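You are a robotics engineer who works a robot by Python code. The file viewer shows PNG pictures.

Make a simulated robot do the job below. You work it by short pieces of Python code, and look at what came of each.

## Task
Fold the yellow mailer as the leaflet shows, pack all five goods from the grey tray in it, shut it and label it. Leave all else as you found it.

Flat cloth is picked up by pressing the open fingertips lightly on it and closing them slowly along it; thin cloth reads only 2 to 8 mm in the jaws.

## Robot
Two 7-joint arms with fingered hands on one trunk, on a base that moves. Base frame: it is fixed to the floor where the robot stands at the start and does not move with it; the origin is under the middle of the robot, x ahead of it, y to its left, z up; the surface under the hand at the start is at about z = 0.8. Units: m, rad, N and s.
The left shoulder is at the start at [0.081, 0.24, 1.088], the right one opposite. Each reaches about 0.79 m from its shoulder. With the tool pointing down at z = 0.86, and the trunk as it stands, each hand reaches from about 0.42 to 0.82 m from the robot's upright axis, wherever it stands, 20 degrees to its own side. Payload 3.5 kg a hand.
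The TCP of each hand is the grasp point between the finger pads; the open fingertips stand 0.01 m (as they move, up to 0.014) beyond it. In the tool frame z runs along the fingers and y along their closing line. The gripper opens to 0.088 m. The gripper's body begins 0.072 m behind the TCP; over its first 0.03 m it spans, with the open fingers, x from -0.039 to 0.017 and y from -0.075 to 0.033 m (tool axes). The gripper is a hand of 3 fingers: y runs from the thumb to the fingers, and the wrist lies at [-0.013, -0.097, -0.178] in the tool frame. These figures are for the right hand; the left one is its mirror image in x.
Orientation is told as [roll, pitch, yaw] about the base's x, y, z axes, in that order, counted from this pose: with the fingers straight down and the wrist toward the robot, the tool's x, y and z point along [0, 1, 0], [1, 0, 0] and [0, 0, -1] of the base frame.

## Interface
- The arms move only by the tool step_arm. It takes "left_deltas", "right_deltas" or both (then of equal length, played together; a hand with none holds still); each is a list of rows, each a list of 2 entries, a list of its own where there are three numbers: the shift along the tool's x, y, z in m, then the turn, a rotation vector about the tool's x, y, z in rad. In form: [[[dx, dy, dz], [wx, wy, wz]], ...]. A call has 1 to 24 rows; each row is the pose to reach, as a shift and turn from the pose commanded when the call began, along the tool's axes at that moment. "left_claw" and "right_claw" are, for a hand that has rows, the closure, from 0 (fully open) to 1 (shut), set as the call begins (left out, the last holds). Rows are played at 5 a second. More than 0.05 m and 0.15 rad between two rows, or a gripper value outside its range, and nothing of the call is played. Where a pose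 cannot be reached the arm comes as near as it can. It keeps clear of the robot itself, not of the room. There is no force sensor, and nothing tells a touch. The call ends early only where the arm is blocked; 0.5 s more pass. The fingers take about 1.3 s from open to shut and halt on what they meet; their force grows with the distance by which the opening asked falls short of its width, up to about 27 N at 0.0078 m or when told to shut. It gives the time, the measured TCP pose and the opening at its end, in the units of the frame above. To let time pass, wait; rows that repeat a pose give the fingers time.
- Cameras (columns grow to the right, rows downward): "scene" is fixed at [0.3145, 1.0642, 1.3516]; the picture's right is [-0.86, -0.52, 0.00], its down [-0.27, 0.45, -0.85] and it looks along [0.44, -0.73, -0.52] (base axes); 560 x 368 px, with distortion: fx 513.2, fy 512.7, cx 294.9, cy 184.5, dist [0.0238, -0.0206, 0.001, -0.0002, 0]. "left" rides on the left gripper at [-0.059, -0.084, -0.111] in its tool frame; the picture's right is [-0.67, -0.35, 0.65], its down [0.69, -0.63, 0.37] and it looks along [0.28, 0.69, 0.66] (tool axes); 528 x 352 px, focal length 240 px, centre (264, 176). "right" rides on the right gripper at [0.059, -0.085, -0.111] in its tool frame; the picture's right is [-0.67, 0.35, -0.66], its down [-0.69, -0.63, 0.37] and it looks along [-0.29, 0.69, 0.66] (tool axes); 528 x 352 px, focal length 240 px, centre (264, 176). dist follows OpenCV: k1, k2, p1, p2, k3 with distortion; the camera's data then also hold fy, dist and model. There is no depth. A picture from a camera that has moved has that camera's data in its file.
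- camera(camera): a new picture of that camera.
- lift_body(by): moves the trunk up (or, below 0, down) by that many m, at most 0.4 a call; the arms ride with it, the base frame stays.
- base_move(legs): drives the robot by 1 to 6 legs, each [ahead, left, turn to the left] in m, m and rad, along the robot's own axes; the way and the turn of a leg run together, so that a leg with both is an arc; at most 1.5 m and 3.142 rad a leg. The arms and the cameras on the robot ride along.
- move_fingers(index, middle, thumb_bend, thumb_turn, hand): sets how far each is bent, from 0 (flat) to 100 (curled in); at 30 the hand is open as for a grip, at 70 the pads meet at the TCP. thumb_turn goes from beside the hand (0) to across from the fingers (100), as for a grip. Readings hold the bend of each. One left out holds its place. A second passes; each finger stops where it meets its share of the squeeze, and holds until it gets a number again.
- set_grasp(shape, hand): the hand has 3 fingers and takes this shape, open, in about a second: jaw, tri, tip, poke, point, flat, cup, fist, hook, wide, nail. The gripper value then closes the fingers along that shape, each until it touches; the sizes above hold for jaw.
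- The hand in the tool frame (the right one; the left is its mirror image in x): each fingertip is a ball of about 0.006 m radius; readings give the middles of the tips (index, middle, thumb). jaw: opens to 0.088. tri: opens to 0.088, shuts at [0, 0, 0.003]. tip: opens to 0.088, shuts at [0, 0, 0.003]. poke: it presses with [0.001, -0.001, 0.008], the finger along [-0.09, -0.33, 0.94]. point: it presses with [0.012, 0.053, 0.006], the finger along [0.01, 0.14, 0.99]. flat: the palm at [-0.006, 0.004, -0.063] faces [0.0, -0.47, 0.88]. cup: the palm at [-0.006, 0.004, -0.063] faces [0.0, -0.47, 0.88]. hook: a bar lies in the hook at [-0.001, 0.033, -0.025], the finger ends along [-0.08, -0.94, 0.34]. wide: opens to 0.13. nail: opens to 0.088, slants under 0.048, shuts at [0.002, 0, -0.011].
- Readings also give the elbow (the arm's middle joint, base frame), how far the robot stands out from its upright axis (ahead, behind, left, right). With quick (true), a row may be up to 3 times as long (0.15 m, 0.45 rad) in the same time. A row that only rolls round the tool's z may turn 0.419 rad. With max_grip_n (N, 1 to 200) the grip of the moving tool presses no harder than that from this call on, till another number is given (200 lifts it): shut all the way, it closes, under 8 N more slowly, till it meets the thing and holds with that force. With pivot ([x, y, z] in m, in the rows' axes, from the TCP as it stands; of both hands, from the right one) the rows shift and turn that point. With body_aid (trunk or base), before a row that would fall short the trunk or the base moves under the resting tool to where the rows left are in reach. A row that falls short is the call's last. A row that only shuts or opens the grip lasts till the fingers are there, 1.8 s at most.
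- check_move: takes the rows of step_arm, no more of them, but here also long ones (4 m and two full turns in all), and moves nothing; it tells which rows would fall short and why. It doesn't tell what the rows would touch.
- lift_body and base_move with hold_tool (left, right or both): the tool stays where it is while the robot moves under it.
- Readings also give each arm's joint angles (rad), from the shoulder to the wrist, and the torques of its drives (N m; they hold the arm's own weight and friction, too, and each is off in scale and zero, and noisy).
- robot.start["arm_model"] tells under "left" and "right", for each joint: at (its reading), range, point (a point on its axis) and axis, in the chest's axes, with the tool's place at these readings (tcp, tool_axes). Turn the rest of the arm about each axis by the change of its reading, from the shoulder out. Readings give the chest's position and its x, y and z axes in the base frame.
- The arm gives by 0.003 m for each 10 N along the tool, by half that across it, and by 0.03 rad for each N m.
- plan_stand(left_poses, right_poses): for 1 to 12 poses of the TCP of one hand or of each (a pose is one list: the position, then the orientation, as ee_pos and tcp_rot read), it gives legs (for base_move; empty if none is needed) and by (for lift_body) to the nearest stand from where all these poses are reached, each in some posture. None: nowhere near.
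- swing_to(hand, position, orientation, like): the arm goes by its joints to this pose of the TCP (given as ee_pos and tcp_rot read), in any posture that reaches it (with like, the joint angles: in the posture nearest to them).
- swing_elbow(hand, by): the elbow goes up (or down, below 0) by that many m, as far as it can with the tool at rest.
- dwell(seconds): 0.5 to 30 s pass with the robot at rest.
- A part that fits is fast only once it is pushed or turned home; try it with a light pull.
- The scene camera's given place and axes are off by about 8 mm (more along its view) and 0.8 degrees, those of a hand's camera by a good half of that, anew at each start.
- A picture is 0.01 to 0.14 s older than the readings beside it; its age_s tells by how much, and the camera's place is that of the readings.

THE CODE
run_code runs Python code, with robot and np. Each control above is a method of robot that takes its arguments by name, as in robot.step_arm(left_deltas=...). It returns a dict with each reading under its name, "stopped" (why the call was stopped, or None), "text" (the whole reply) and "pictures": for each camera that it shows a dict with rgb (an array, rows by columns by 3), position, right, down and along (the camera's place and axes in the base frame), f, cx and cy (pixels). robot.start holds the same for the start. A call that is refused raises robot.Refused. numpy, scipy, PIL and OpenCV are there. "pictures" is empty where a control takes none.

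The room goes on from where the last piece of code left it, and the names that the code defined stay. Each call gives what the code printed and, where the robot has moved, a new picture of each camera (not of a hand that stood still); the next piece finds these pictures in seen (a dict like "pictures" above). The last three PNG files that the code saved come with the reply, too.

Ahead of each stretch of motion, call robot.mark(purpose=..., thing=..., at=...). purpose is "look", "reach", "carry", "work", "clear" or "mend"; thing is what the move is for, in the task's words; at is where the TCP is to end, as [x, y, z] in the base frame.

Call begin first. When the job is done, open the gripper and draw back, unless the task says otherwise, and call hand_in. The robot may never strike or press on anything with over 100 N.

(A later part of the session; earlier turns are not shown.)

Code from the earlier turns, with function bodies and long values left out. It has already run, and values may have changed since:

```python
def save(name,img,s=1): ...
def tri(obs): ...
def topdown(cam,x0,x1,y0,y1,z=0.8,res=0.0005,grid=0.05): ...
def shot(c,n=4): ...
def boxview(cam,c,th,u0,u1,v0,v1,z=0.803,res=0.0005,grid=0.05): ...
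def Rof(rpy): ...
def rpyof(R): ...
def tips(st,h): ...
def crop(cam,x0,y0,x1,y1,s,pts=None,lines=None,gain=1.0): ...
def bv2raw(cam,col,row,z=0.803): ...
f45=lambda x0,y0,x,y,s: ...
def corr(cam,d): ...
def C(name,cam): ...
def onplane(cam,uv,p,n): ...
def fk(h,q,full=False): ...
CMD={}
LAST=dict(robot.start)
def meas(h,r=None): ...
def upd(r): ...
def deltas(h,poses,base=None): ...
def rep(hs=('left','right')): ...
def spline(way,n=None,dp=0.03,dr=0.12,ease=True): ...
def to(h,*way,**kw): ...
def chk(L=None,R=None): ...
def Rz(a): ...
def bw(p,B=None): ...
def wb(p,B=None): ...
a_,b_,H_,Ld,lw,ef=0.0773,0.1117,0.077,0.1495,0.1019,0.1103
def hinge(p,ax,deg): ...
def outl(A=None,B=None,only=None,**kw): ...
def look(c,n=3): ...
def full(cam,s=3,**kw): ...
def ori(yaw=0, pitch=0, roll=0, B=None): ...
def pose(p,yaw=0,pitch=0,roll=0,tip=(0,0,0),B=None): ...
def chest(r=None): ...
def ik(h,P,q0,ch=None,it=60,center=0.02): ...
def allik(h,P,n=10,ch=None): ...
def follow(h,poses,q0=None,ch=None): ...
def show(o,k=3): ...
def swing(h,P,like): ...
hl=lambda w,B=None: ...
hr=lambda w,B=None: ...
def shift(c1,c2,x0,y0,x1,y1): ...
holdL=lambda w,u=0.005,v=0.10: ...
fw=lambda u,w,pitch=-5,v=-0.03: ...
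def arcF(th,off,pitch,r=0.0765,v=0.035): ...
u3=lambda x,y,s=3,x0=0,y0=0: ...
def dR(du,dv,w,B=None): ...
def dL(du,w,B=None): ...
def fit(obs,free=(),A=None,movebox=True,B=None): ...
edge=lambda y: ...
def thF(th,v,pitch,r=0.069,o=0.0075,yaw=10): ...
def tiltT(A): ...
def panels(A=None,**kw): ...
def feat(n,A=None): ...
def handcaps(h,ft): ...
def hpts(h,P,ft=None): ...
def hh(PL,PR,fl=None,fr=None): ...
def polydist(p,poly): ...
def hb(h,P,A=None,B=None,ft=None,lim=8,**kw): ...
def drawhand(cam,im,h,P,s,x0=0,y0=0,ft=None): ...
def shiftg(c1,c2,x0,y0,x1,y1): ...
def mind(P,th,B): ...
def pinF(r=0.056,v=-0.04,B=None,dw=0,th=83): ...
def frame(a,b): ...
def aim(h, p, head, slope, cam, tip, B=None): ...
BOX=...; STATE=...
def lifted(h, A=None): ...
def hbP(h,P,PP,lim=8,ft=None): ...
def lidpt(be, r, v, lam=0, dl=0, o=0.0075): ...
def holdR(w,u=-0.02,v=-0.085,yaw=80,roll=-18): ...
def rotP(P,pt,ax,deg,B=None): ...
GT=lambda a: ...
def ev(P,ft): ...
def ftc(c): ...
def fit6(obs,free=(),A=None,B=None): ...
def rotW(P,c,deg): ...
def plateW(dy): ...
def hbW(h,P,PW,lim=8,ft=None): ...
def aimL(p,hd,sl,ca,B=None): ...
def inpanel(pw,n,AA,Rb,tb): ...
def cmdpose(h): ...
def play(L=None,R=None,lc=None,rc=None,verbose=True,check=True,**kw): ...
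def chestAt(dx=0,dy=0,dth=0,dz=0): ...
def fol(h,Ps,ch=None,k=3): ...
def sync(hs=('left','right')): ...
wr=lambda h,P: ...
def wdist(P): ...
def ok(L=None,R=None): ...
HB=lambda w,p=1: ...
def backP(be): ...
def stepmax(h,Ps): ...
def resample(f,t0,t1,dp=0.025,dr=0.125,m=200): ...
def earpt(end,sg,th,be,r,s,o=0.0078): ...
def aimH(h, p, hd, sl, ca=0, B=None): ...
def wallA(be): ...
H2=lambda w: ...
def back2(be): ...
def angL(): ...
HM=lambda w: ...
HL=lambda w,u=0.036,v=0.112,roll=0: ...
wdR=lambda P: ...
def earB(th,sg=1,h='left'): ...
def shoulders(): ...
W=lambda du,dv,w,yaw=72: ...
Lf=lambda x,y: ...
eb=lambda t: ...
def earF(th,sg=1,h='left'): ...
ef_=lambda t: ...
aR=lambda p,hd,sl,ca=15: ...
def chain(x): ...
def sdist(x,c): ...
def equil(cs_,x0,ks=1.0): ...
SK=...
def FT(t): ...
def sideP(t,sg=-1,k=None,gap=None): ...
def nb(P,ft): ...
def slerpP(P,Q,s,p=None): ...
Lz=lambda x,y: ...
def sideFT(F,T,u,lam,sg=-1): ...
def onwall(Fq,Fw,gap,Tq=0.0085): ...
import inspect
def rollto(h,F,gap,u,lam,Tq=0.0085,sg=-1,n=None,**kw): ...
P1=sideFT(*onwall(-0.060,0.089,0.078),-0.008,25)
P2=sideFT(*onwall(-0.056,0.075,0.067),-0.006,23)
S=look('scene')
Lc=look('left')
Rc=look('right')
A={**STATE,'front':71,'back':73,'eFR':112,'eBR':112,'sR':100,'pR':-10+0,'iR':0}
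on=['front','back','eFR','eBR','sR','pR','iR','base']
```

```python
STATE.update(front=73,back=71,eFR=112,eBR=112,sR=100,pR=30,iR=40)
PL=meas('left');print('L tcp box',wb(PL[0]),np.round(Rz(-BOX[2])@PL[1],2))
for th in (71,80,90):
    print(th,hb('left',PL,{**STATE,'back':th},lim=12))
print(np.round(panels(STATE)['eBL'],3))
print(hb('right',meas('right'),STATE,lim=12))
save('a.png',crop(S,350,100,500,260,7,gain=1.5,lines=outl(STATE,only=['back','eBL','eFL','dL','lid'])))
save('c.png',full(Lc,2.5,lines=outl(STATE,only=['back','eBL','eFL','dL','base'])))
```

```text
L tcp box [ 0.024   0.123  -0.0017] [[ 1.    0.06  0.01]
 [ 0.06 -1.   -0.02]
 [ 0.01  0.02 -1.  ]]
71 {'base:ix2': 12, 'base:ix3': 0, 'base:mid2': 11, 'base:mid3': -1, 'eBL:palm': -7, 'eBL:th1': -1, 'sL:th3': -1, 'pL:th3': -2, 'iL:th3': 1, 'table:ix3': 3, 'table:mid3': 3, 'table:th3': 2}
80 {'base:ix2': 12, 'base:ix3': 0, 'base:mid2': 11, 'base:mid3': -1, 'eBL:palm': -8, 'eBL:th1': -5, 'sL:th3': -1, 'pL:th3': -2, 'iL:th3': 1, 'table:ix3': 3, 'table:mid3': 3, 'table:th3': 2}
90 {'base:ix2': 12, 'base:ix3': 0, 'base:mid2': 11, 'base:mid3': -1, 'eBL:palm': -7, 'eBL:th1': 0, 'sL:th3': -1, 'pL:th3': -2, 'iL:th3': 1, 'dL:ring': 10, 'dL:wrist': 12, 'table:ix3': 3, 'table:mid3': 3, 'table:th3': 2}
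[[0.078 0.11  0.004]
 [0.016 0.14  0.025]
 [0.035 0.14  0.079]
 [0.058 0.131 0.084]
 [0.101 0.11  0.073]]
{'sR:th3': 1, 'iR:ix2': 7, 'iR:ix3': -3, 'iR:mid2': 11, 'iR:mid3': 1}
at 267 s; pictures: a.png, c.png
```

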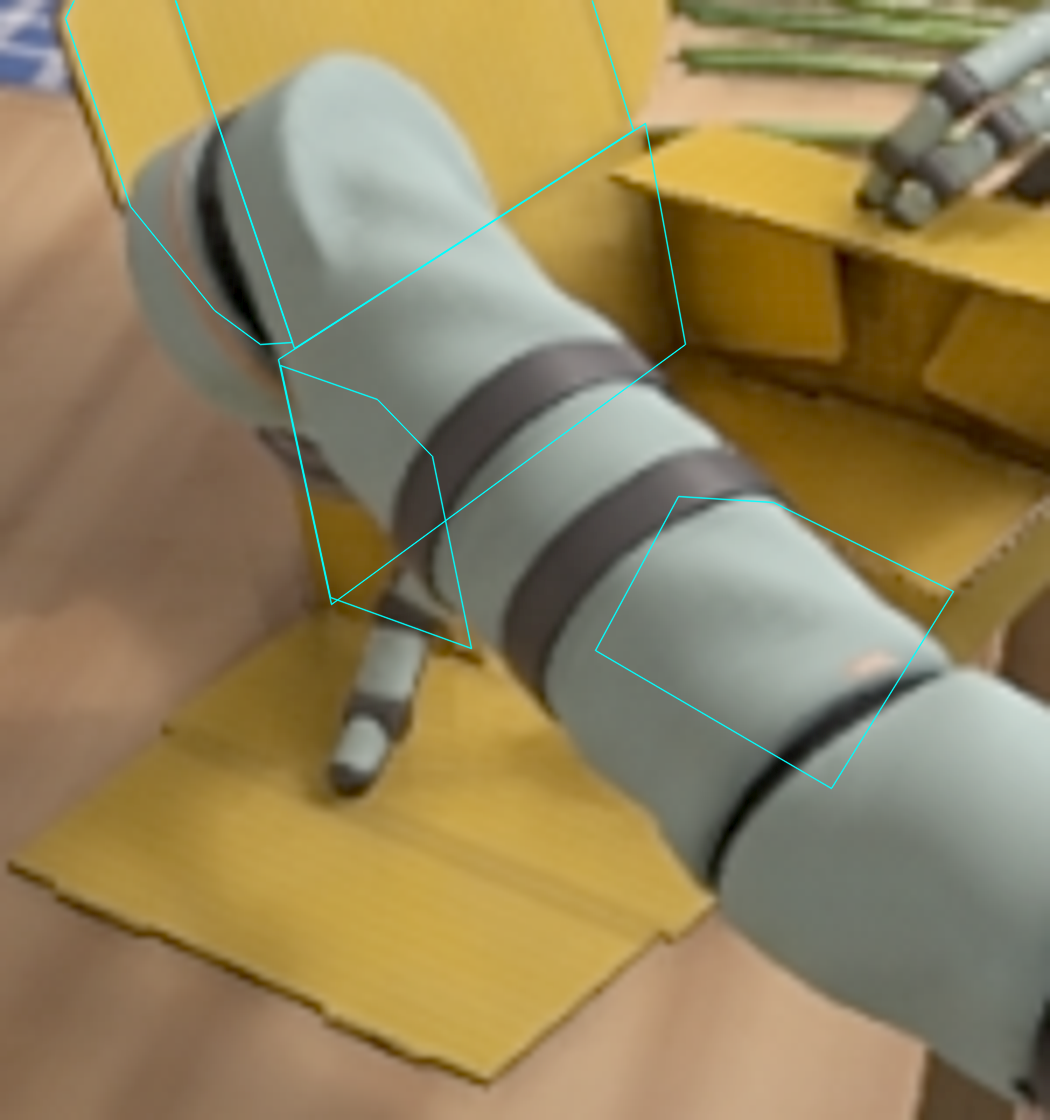

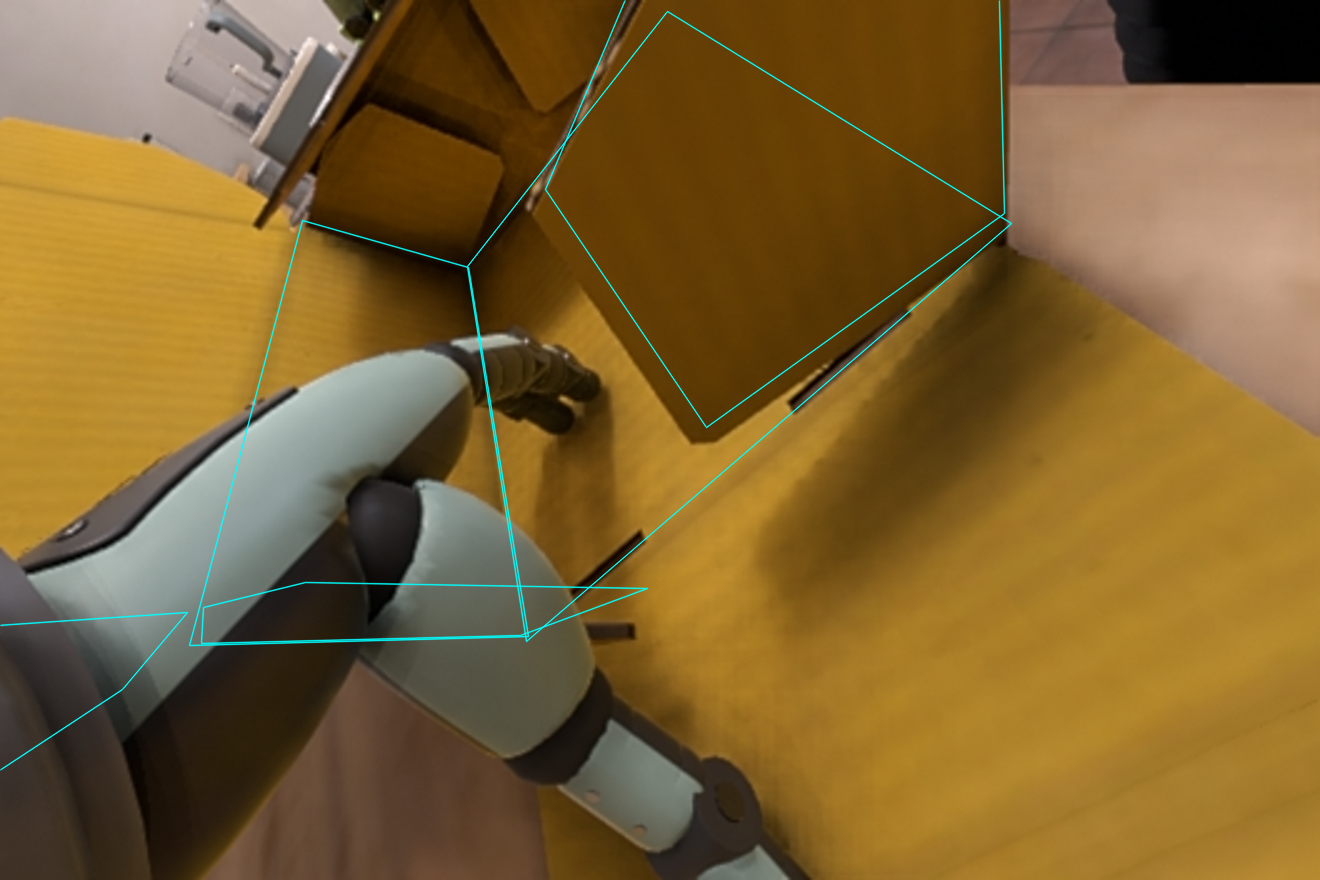

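```python
print(LAST['right_fingertips'],LAST['right_bend'],LAST['right_finger_gap']);print(np.round(ftc(0.25),4))
print([k for k in LAST.keys()])
```

```text
[[0.004, 0.0432, 0.0021], [-0.0106, 0.0379, 0.003], [0.0, -0.0273, 0.0036]] [37.0, 41.0, 57.0, 99.0] 0.0648
[[ 0.005   0.0382  0.0052]
 [-0.009   0.039   0.006 ]
 [ 0.     -0.0392  0.0045]]
['stopped', 'text', 'time_s', 'left_ee_pos', 'left_tcp_rot', 'left_finger_gap', 'left_shape', 'left_bend', 'left_fingertips', 'left_joint angles', 'left_joint torques', 'left_elbow', 'right_ee_pos', 'right_tcp_rot', 'right_finger_gap', 'right_shape', 'right_bend', 'right_fingertips', 'right_joint angles', 'right_joint torques', 'right_elbow', 'trunk travel left (down, up)', 'robot x, y, heading', 'stands out', 'chest position', 'chest axes', 'pictures', 'arm_model', "left joints allow a turn about the tool's z of", "right joints allow a turn about the tool's z of", 'left hand out of reach, approached as far as the arm can', 'right hand out of reach, approached as far as the arm can', 'taken']
at 267 s; pictures: none, as the robot has not moved
```

```python
Pp=pose((0.046,0.113,0.060),-90,0,0)
print(hb('left',Pp,{**STATE,'eBL':75},ft=ftc(0.4)*[-1,1,1],lim=15))
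c0=wb(CMD['left'][0]);print(c0)
P1=pose((c0[0]+0.001,c0[1],0.030),-90,0,0)
print(ok(L=to('left',P1,Pp)),wdist(Pp))
robot.mark(purpose='reach',thing='back-left ear of the yellow mailer',at=[float(x) for x in Pp[0]])
play(L=to('left',P1,n=2,ease=False));rep(['right'])
print(np.round(wb(tips(LAST,'right')),4))
S=look('scene');Lc=look('left');Rc=look('right')
save('a.png',crop(S,410,90,550,210,8,gain=1.5,lines=outl(STATE,only=on)));save('b.png',full(Lc,2.5,gain=1.4,lines=outl(STATE,only=['back','eBL','eFL','eBR','base'])))
save('c.png',crop(Rc,20,20,360,352,3,gain=1.2,lines=outl(STATE,only=on)))
```

```text
{'eBL:th1': 14, 'eBL:th2': 13}
[ 0.0228  0.1239 -0.0075]
OK 0.5058319246957046
  left p [0.5518 0.2106 0.8318] err mm [1.  0.5 1.8] rot [-0.    -0.002 -0.002] gap 0.1255 bend [15.0, 17.0, 0.0, 100.0] tq [13.16, 6.2, 5.34, 2.35, 0.4, 0.19, 0.12]
  right p [0.4805 0.0084 0.8789] err mm [ 1.  -0.2  6.2] rot [ 0.013 -0.006  0.004] gap 0.065 bend [36.0, 40.0, 41.0, 99.0] tq [2.45, 3.04, -0.9, 0.25, 0.3, -0.93, -0.24]
[[-0.0109 -0.0474  0.0977]
 [ 0.0007 -0.0531  0.0991]
 [-0.0071 -0.1203  0.058 ]]
at 268 s; pictures: scene, right, left, a.png, b.png, c.png
```

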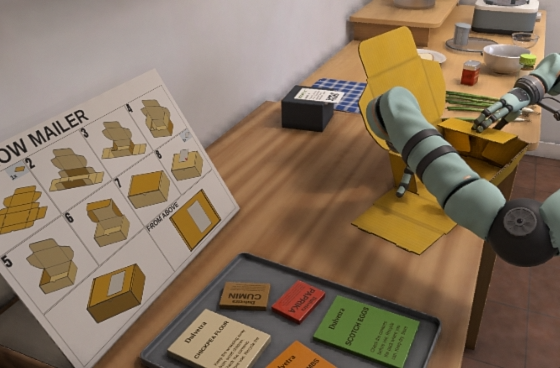

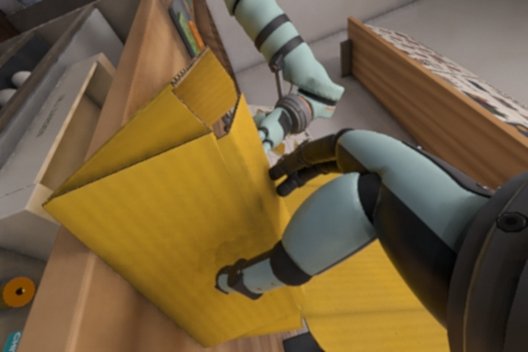

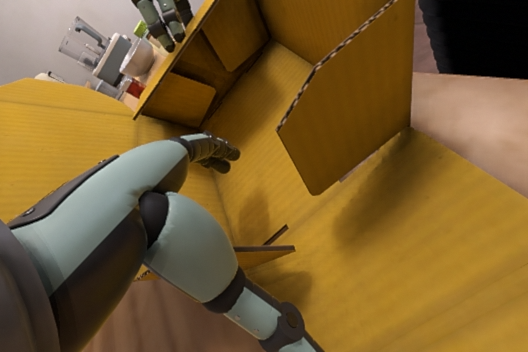

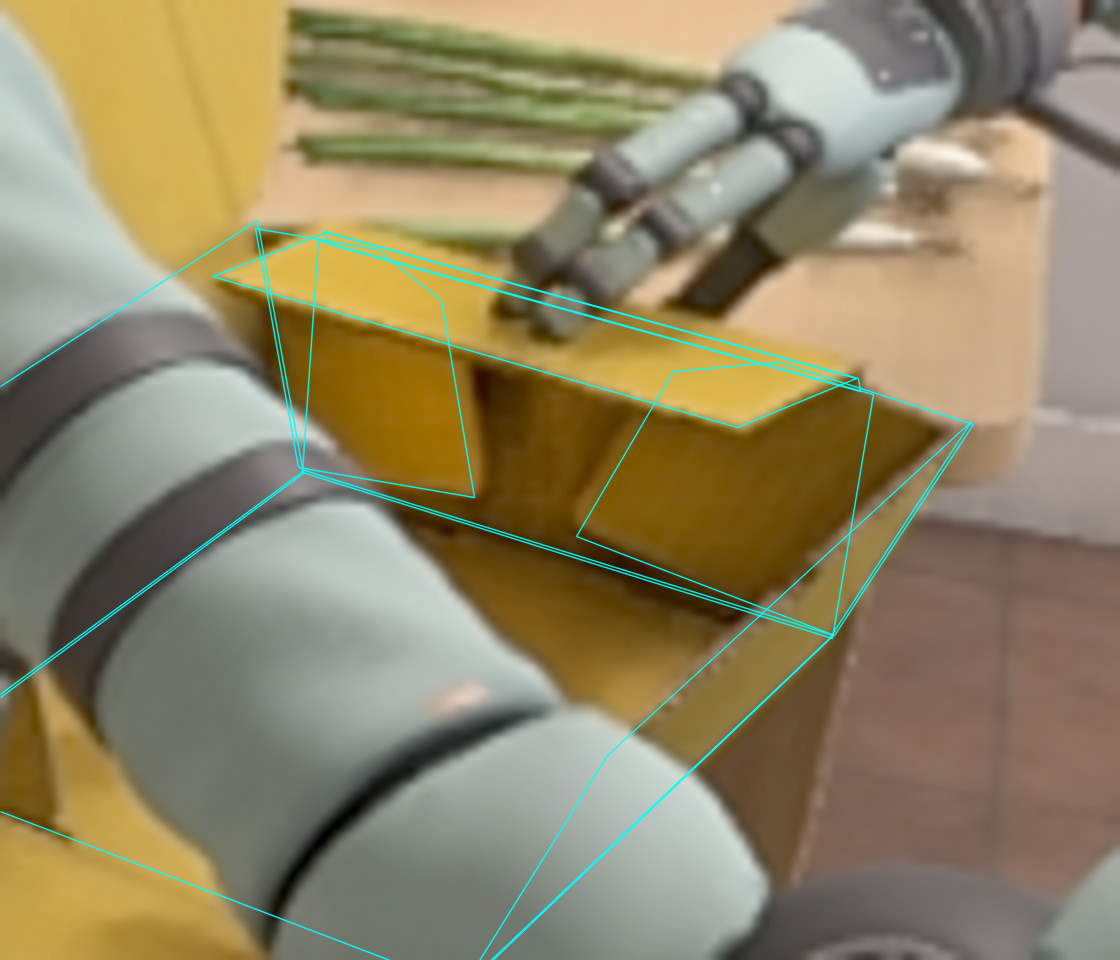

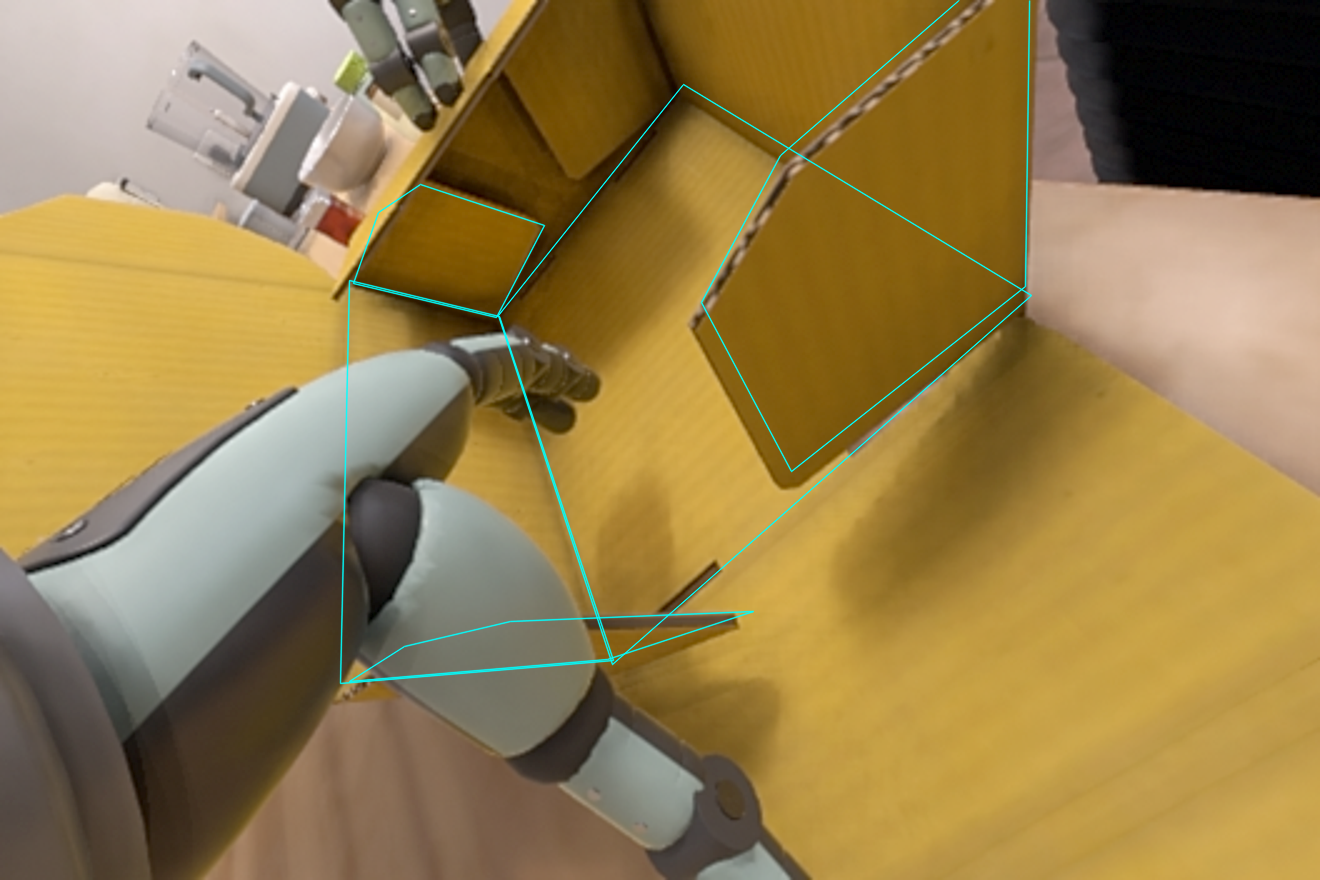

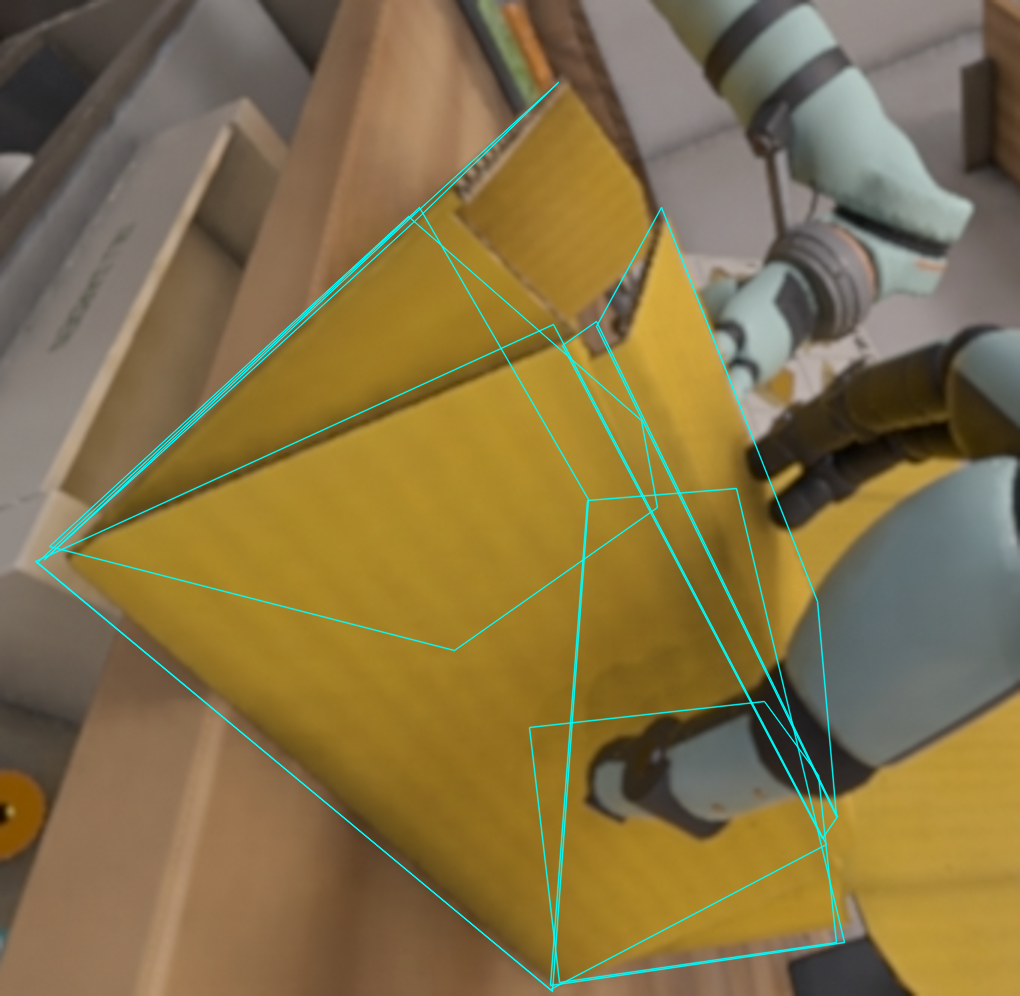

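```python
Pp=pose((0.050,0.118,0.059),-95,0,0)
for th in (71,80,88):
    P=rotP(Pp,(a_+0.002,0,0.002),(0,-1,0),th-71);print(th,np.round(wb(P[0]),3),hb('left',P,{**STATE,'eBL':84,'back':th,'lid':-4},ft=ftc(0.95)*[-1,1,1],lim=15),wdist(P))
print(ok(L=to('left',Pp,P)))
play(L=to('left',Pp,n=3,ease=False),lc=0.55)
play(L=[Pp],lc=1.0,max_grip_n=20)
rep(['right']);print(np.round(wb(tips(LAST,'left')),4))
Lc=look('left');save('b.png',full(Lc,2.5,gain=1.4,lines=outl({**STATE,'eBL':84},only=['back','eBL','eFL','eBR','base'])))
```

```text
71 [0.05  0.118 0.059] {'eBL:ix1': 12, 'eBL:ix2': 3, 'eBL:ix3': -3, 'eBL:mid2': 8, 'eBL:mid3': -3, 'eBL:th2': 13, 'eBL:th3': 6} 0.5186132345299913
80 [0.041 0.118 0.054] {'eBL:ix1': 12, 'eBL:ix2': 3, 'eBL:ix3': -3, 'eBL:mid2': 8, 'eBL:mid3': -3, 'eBL:th2': 13, 'eBL:th3': 6} 0.4829086012765867
88 [0.035 0.118 0.048] {'eBL:ix1': 12, 'eBL:ix2': 3, 'eBL:ix3': -3, 'eBL:mid2': 8, 'eBL:mid3': -3, 'eBL:th2': 13, 'eBL:th3': 6} 0.4528533041172501
OK
  left p [0.5739 0.1993 0.8594] err mm [-1.5 -0.2  0.4] rot [-0.     0.002 -0.004] gap 0.0599 bend [45.0, 44.0, 41.0, 99.0] tq [13.62, 6.14, 5.4, 2.93, 0.32, 0.27, 0.13]
  left p [0.5738 0.1996 0.859 ] err mm [-1.6  0.1  0. ] rot [-0.     0.002 -0.004] gap 0.0004 bend [71.0, 71.0, 67.0, 100.0] tq [14.13, 5.88, 5.62, 2.89, 0.25, 0.34, 0.14]
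  right p [0.4815 0.0104 0.8827] err mm [ 2.   1.8 10. ] rot [ 0.02  -0.008  0.001] gap 0.0649 bend [40.0, 40.0, 41.0, 99.0] tq [-0.58, 4.97, -4.42, -1.3, 0.38, -1.6, -0.34]
[[0.0449 0.117  0.056 ]
 [0.0567 0.1134 0.0569]
 [0.0493 0.1269 0.0567]]
at 273 s; pictures: scene, left, b.png
```

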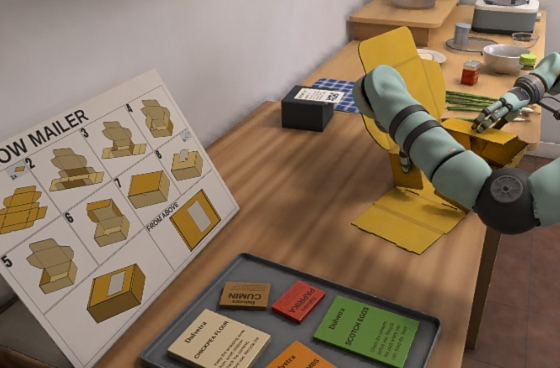

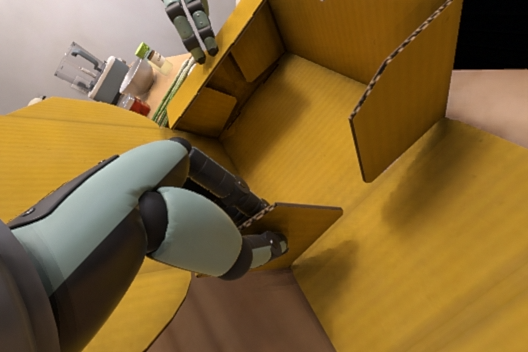

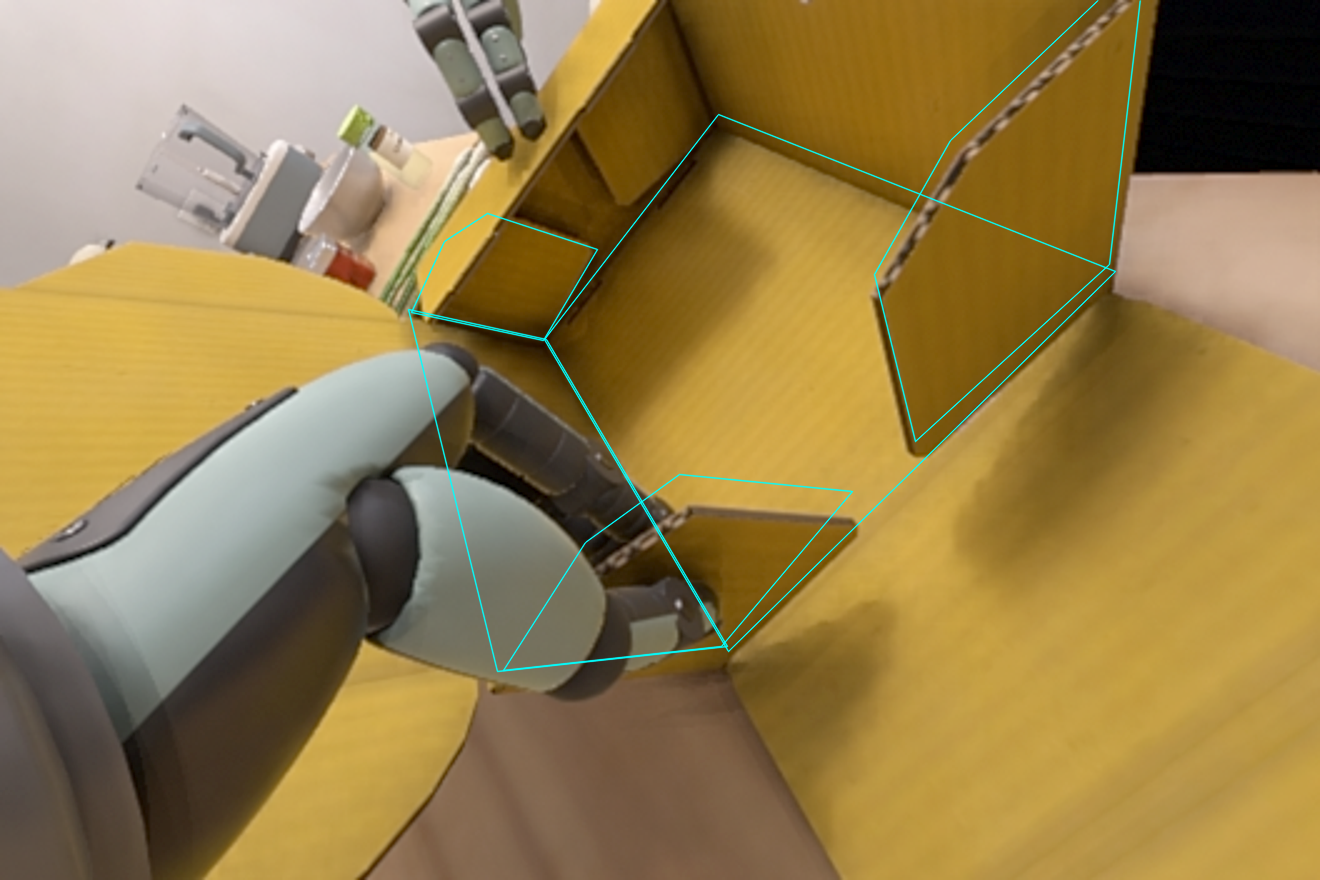

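```python
PB=lambda th:rotP(Pp,(a_+0.001,0,0.002),(0,-1,0),th-71)
Lr=[PB(t) for t in (73,77,81,84,86.5)]
R0=CMD['right'];Rr=[(R0[0]+[0,0,0.004],R0[1])]*5
robot.mark(purpose='work',thing='back wall of the yellow mailer',at=[float(x) for x in Lr[-1][0]])
play(L=Lr,R=Rr)
print(np.round(wb(tips(LAST,'right')),4));print(np.round(wb(tips(LAST,'left')),4))
STATE.update(back=86,eBL=80,lid=-5)
S=look('scene');Lc=look('left');Rc=look('right')
save('a.png',crop(S,410,90,550,210,8,gain=1.5,lines=outl(STATE,only=on)));save('b.png',full(Lc,2.5,gain=1.4,lines=outl(STATE,only=['back','eBL','eFL','eBR','base'])))
save('c.png',crop(Rc,20,20,360,352,3,gain=1.2,lines=outl(STATE,only=on)))
```

```text
left p [0.5613 0.2016 0.8543] err mm [-0.2 -0.5  4.9] rot [ 0.002 -0.002 -0.   ] gap 0.0002 bend [71.0, 71.0, 67.0, 100.0] tq [10.09, 5.65, 3.71, 1.26, -0.24, -0.15, 0.05]
  right p [0.4801 0.0105 0.8829] err mm [0.6 1.9 6.2] rot [ 0.015 -0.007  0.004] gap 0.0635 bend [44.0, 40.0, 41.0, 99.0] tq [1.47, 4.63, -2.7, -1.49, 0.29, -1.29, -0.3]
[[-0.0122 -0.0529  0.0938]
 [ 0.0007 -0.0519  0.1024]
 [-0.0078 -0.1182  0.062 ]]
[[0.0332 0.1167 0.0505]
 [0.046  0.1151 0.0541]
 [0.0372 0.1266 0.0523]]
at 275 s; pictures: scene, left, a.png, b.png, c.png
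```

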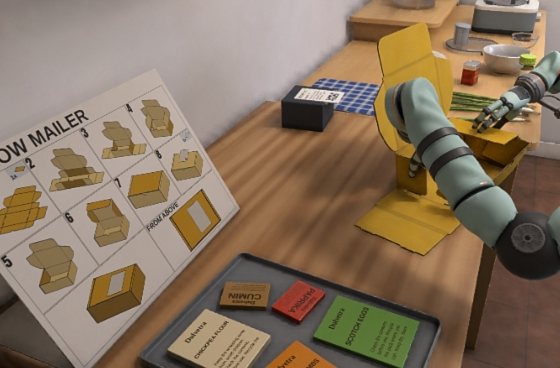

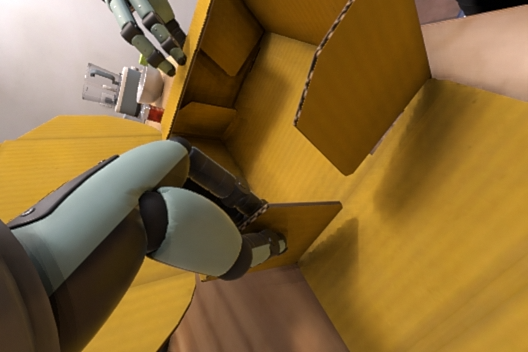

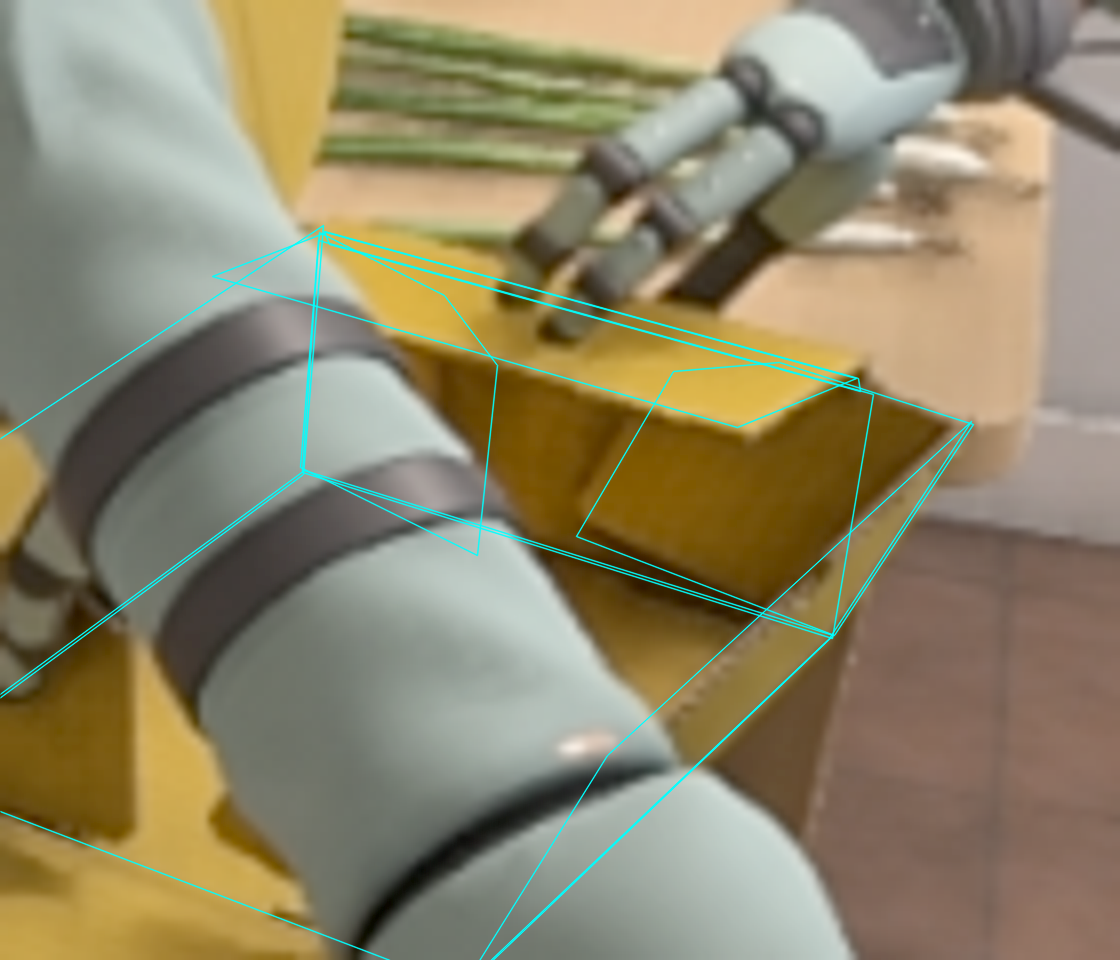

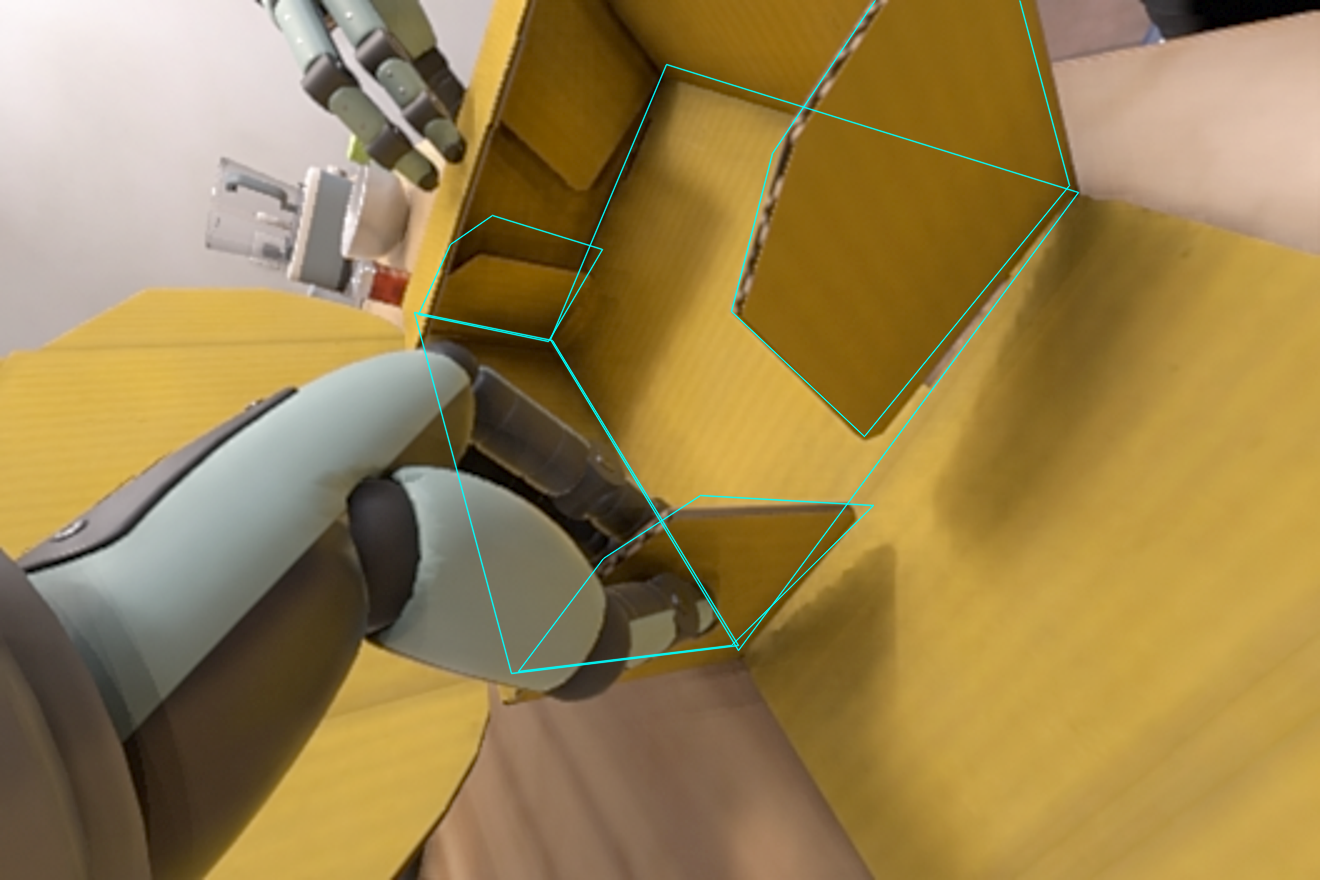

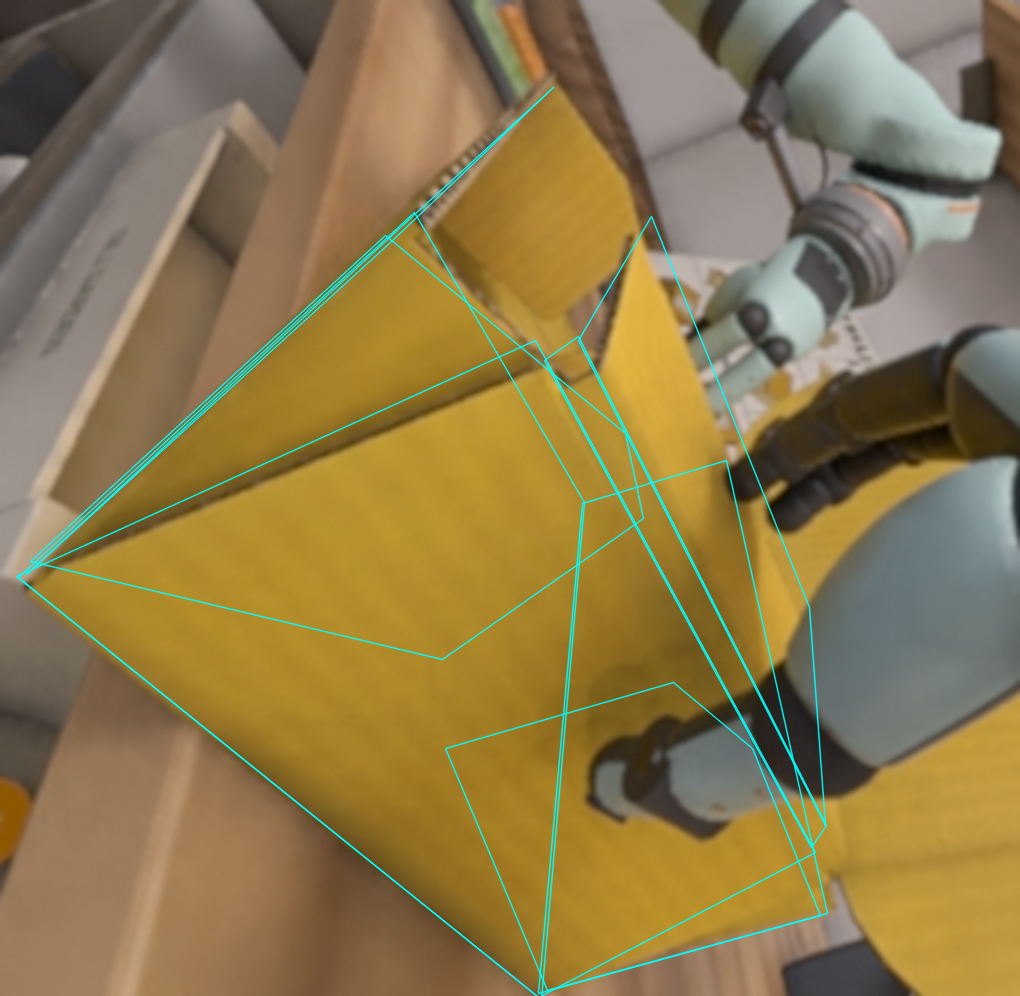

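```python
def shb(P,d): return (P[0]+Rz(BOX[2])@np.array(d,float),P[1])
R0=CMD['right'];Rr=[shb(R0,(0,-0.005,0.002)),shb(R0,(0,-0.010,0.003)),shb(R0,(0,-0.015,0.003))]
robot.mark(purpose='work',thing='right side wall of the yellow mailer',at=[float(x) for x in Rr[-1][0]])
play(R=Rr);rep(['left'])
print(np.round(wb(tips(LAST,'right')),4))
STATE.update(sR=89,pR=35,iR=45,eFR=98,eBR=100)
def three(A=None,on_=None):
    global S,Lc,Rc
    A=A or STATE;on_=on_ or on
    S=look('scene');Lc=look('left');Rc=look('right')
    save('a.png',crop(S,410,90,550,210,7,gain=1.5,lines=outl(A,only=on_)));save('b.png',crop(Lc,120,0,400,200,4,gain=1.5))
    save('c.png',crop(Rc,0,20,360,352,3,gain=1.2,lines=outl(A,only=on_)))
three()
```

```text
right p [ 0.4776 -0.0039  0.8831] err mm [0.9 2.2 3.4] rot [ 0.005 -0.002  0.   ] gap 0.0649 bend [40.0, 40.0, 41.0, 99.0] tq [4.14, 4.78, 0.87, -0.17, 0.2, -0.54, -0.22]
  left p [0.5618 0.2009 0.8539] err mm [ 0.3 -1.2  4.5] rot [ 0.002 -0.002 -0.   ] gap 0.0002 bend [71.0, 71.0, 67.0, 100.0] tq [10.04, 5.44, 4.4, 1.25, -0.54, 0.03, -0.03]
[[-0.0112 -0.0634  0.0962]
 [ 0.0011 -0.0663  0.1022]
 [-0.0078 -0.1331  0.0625]]
at 276 s; pictures: scene, right, a.png, b.png, c.png
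```

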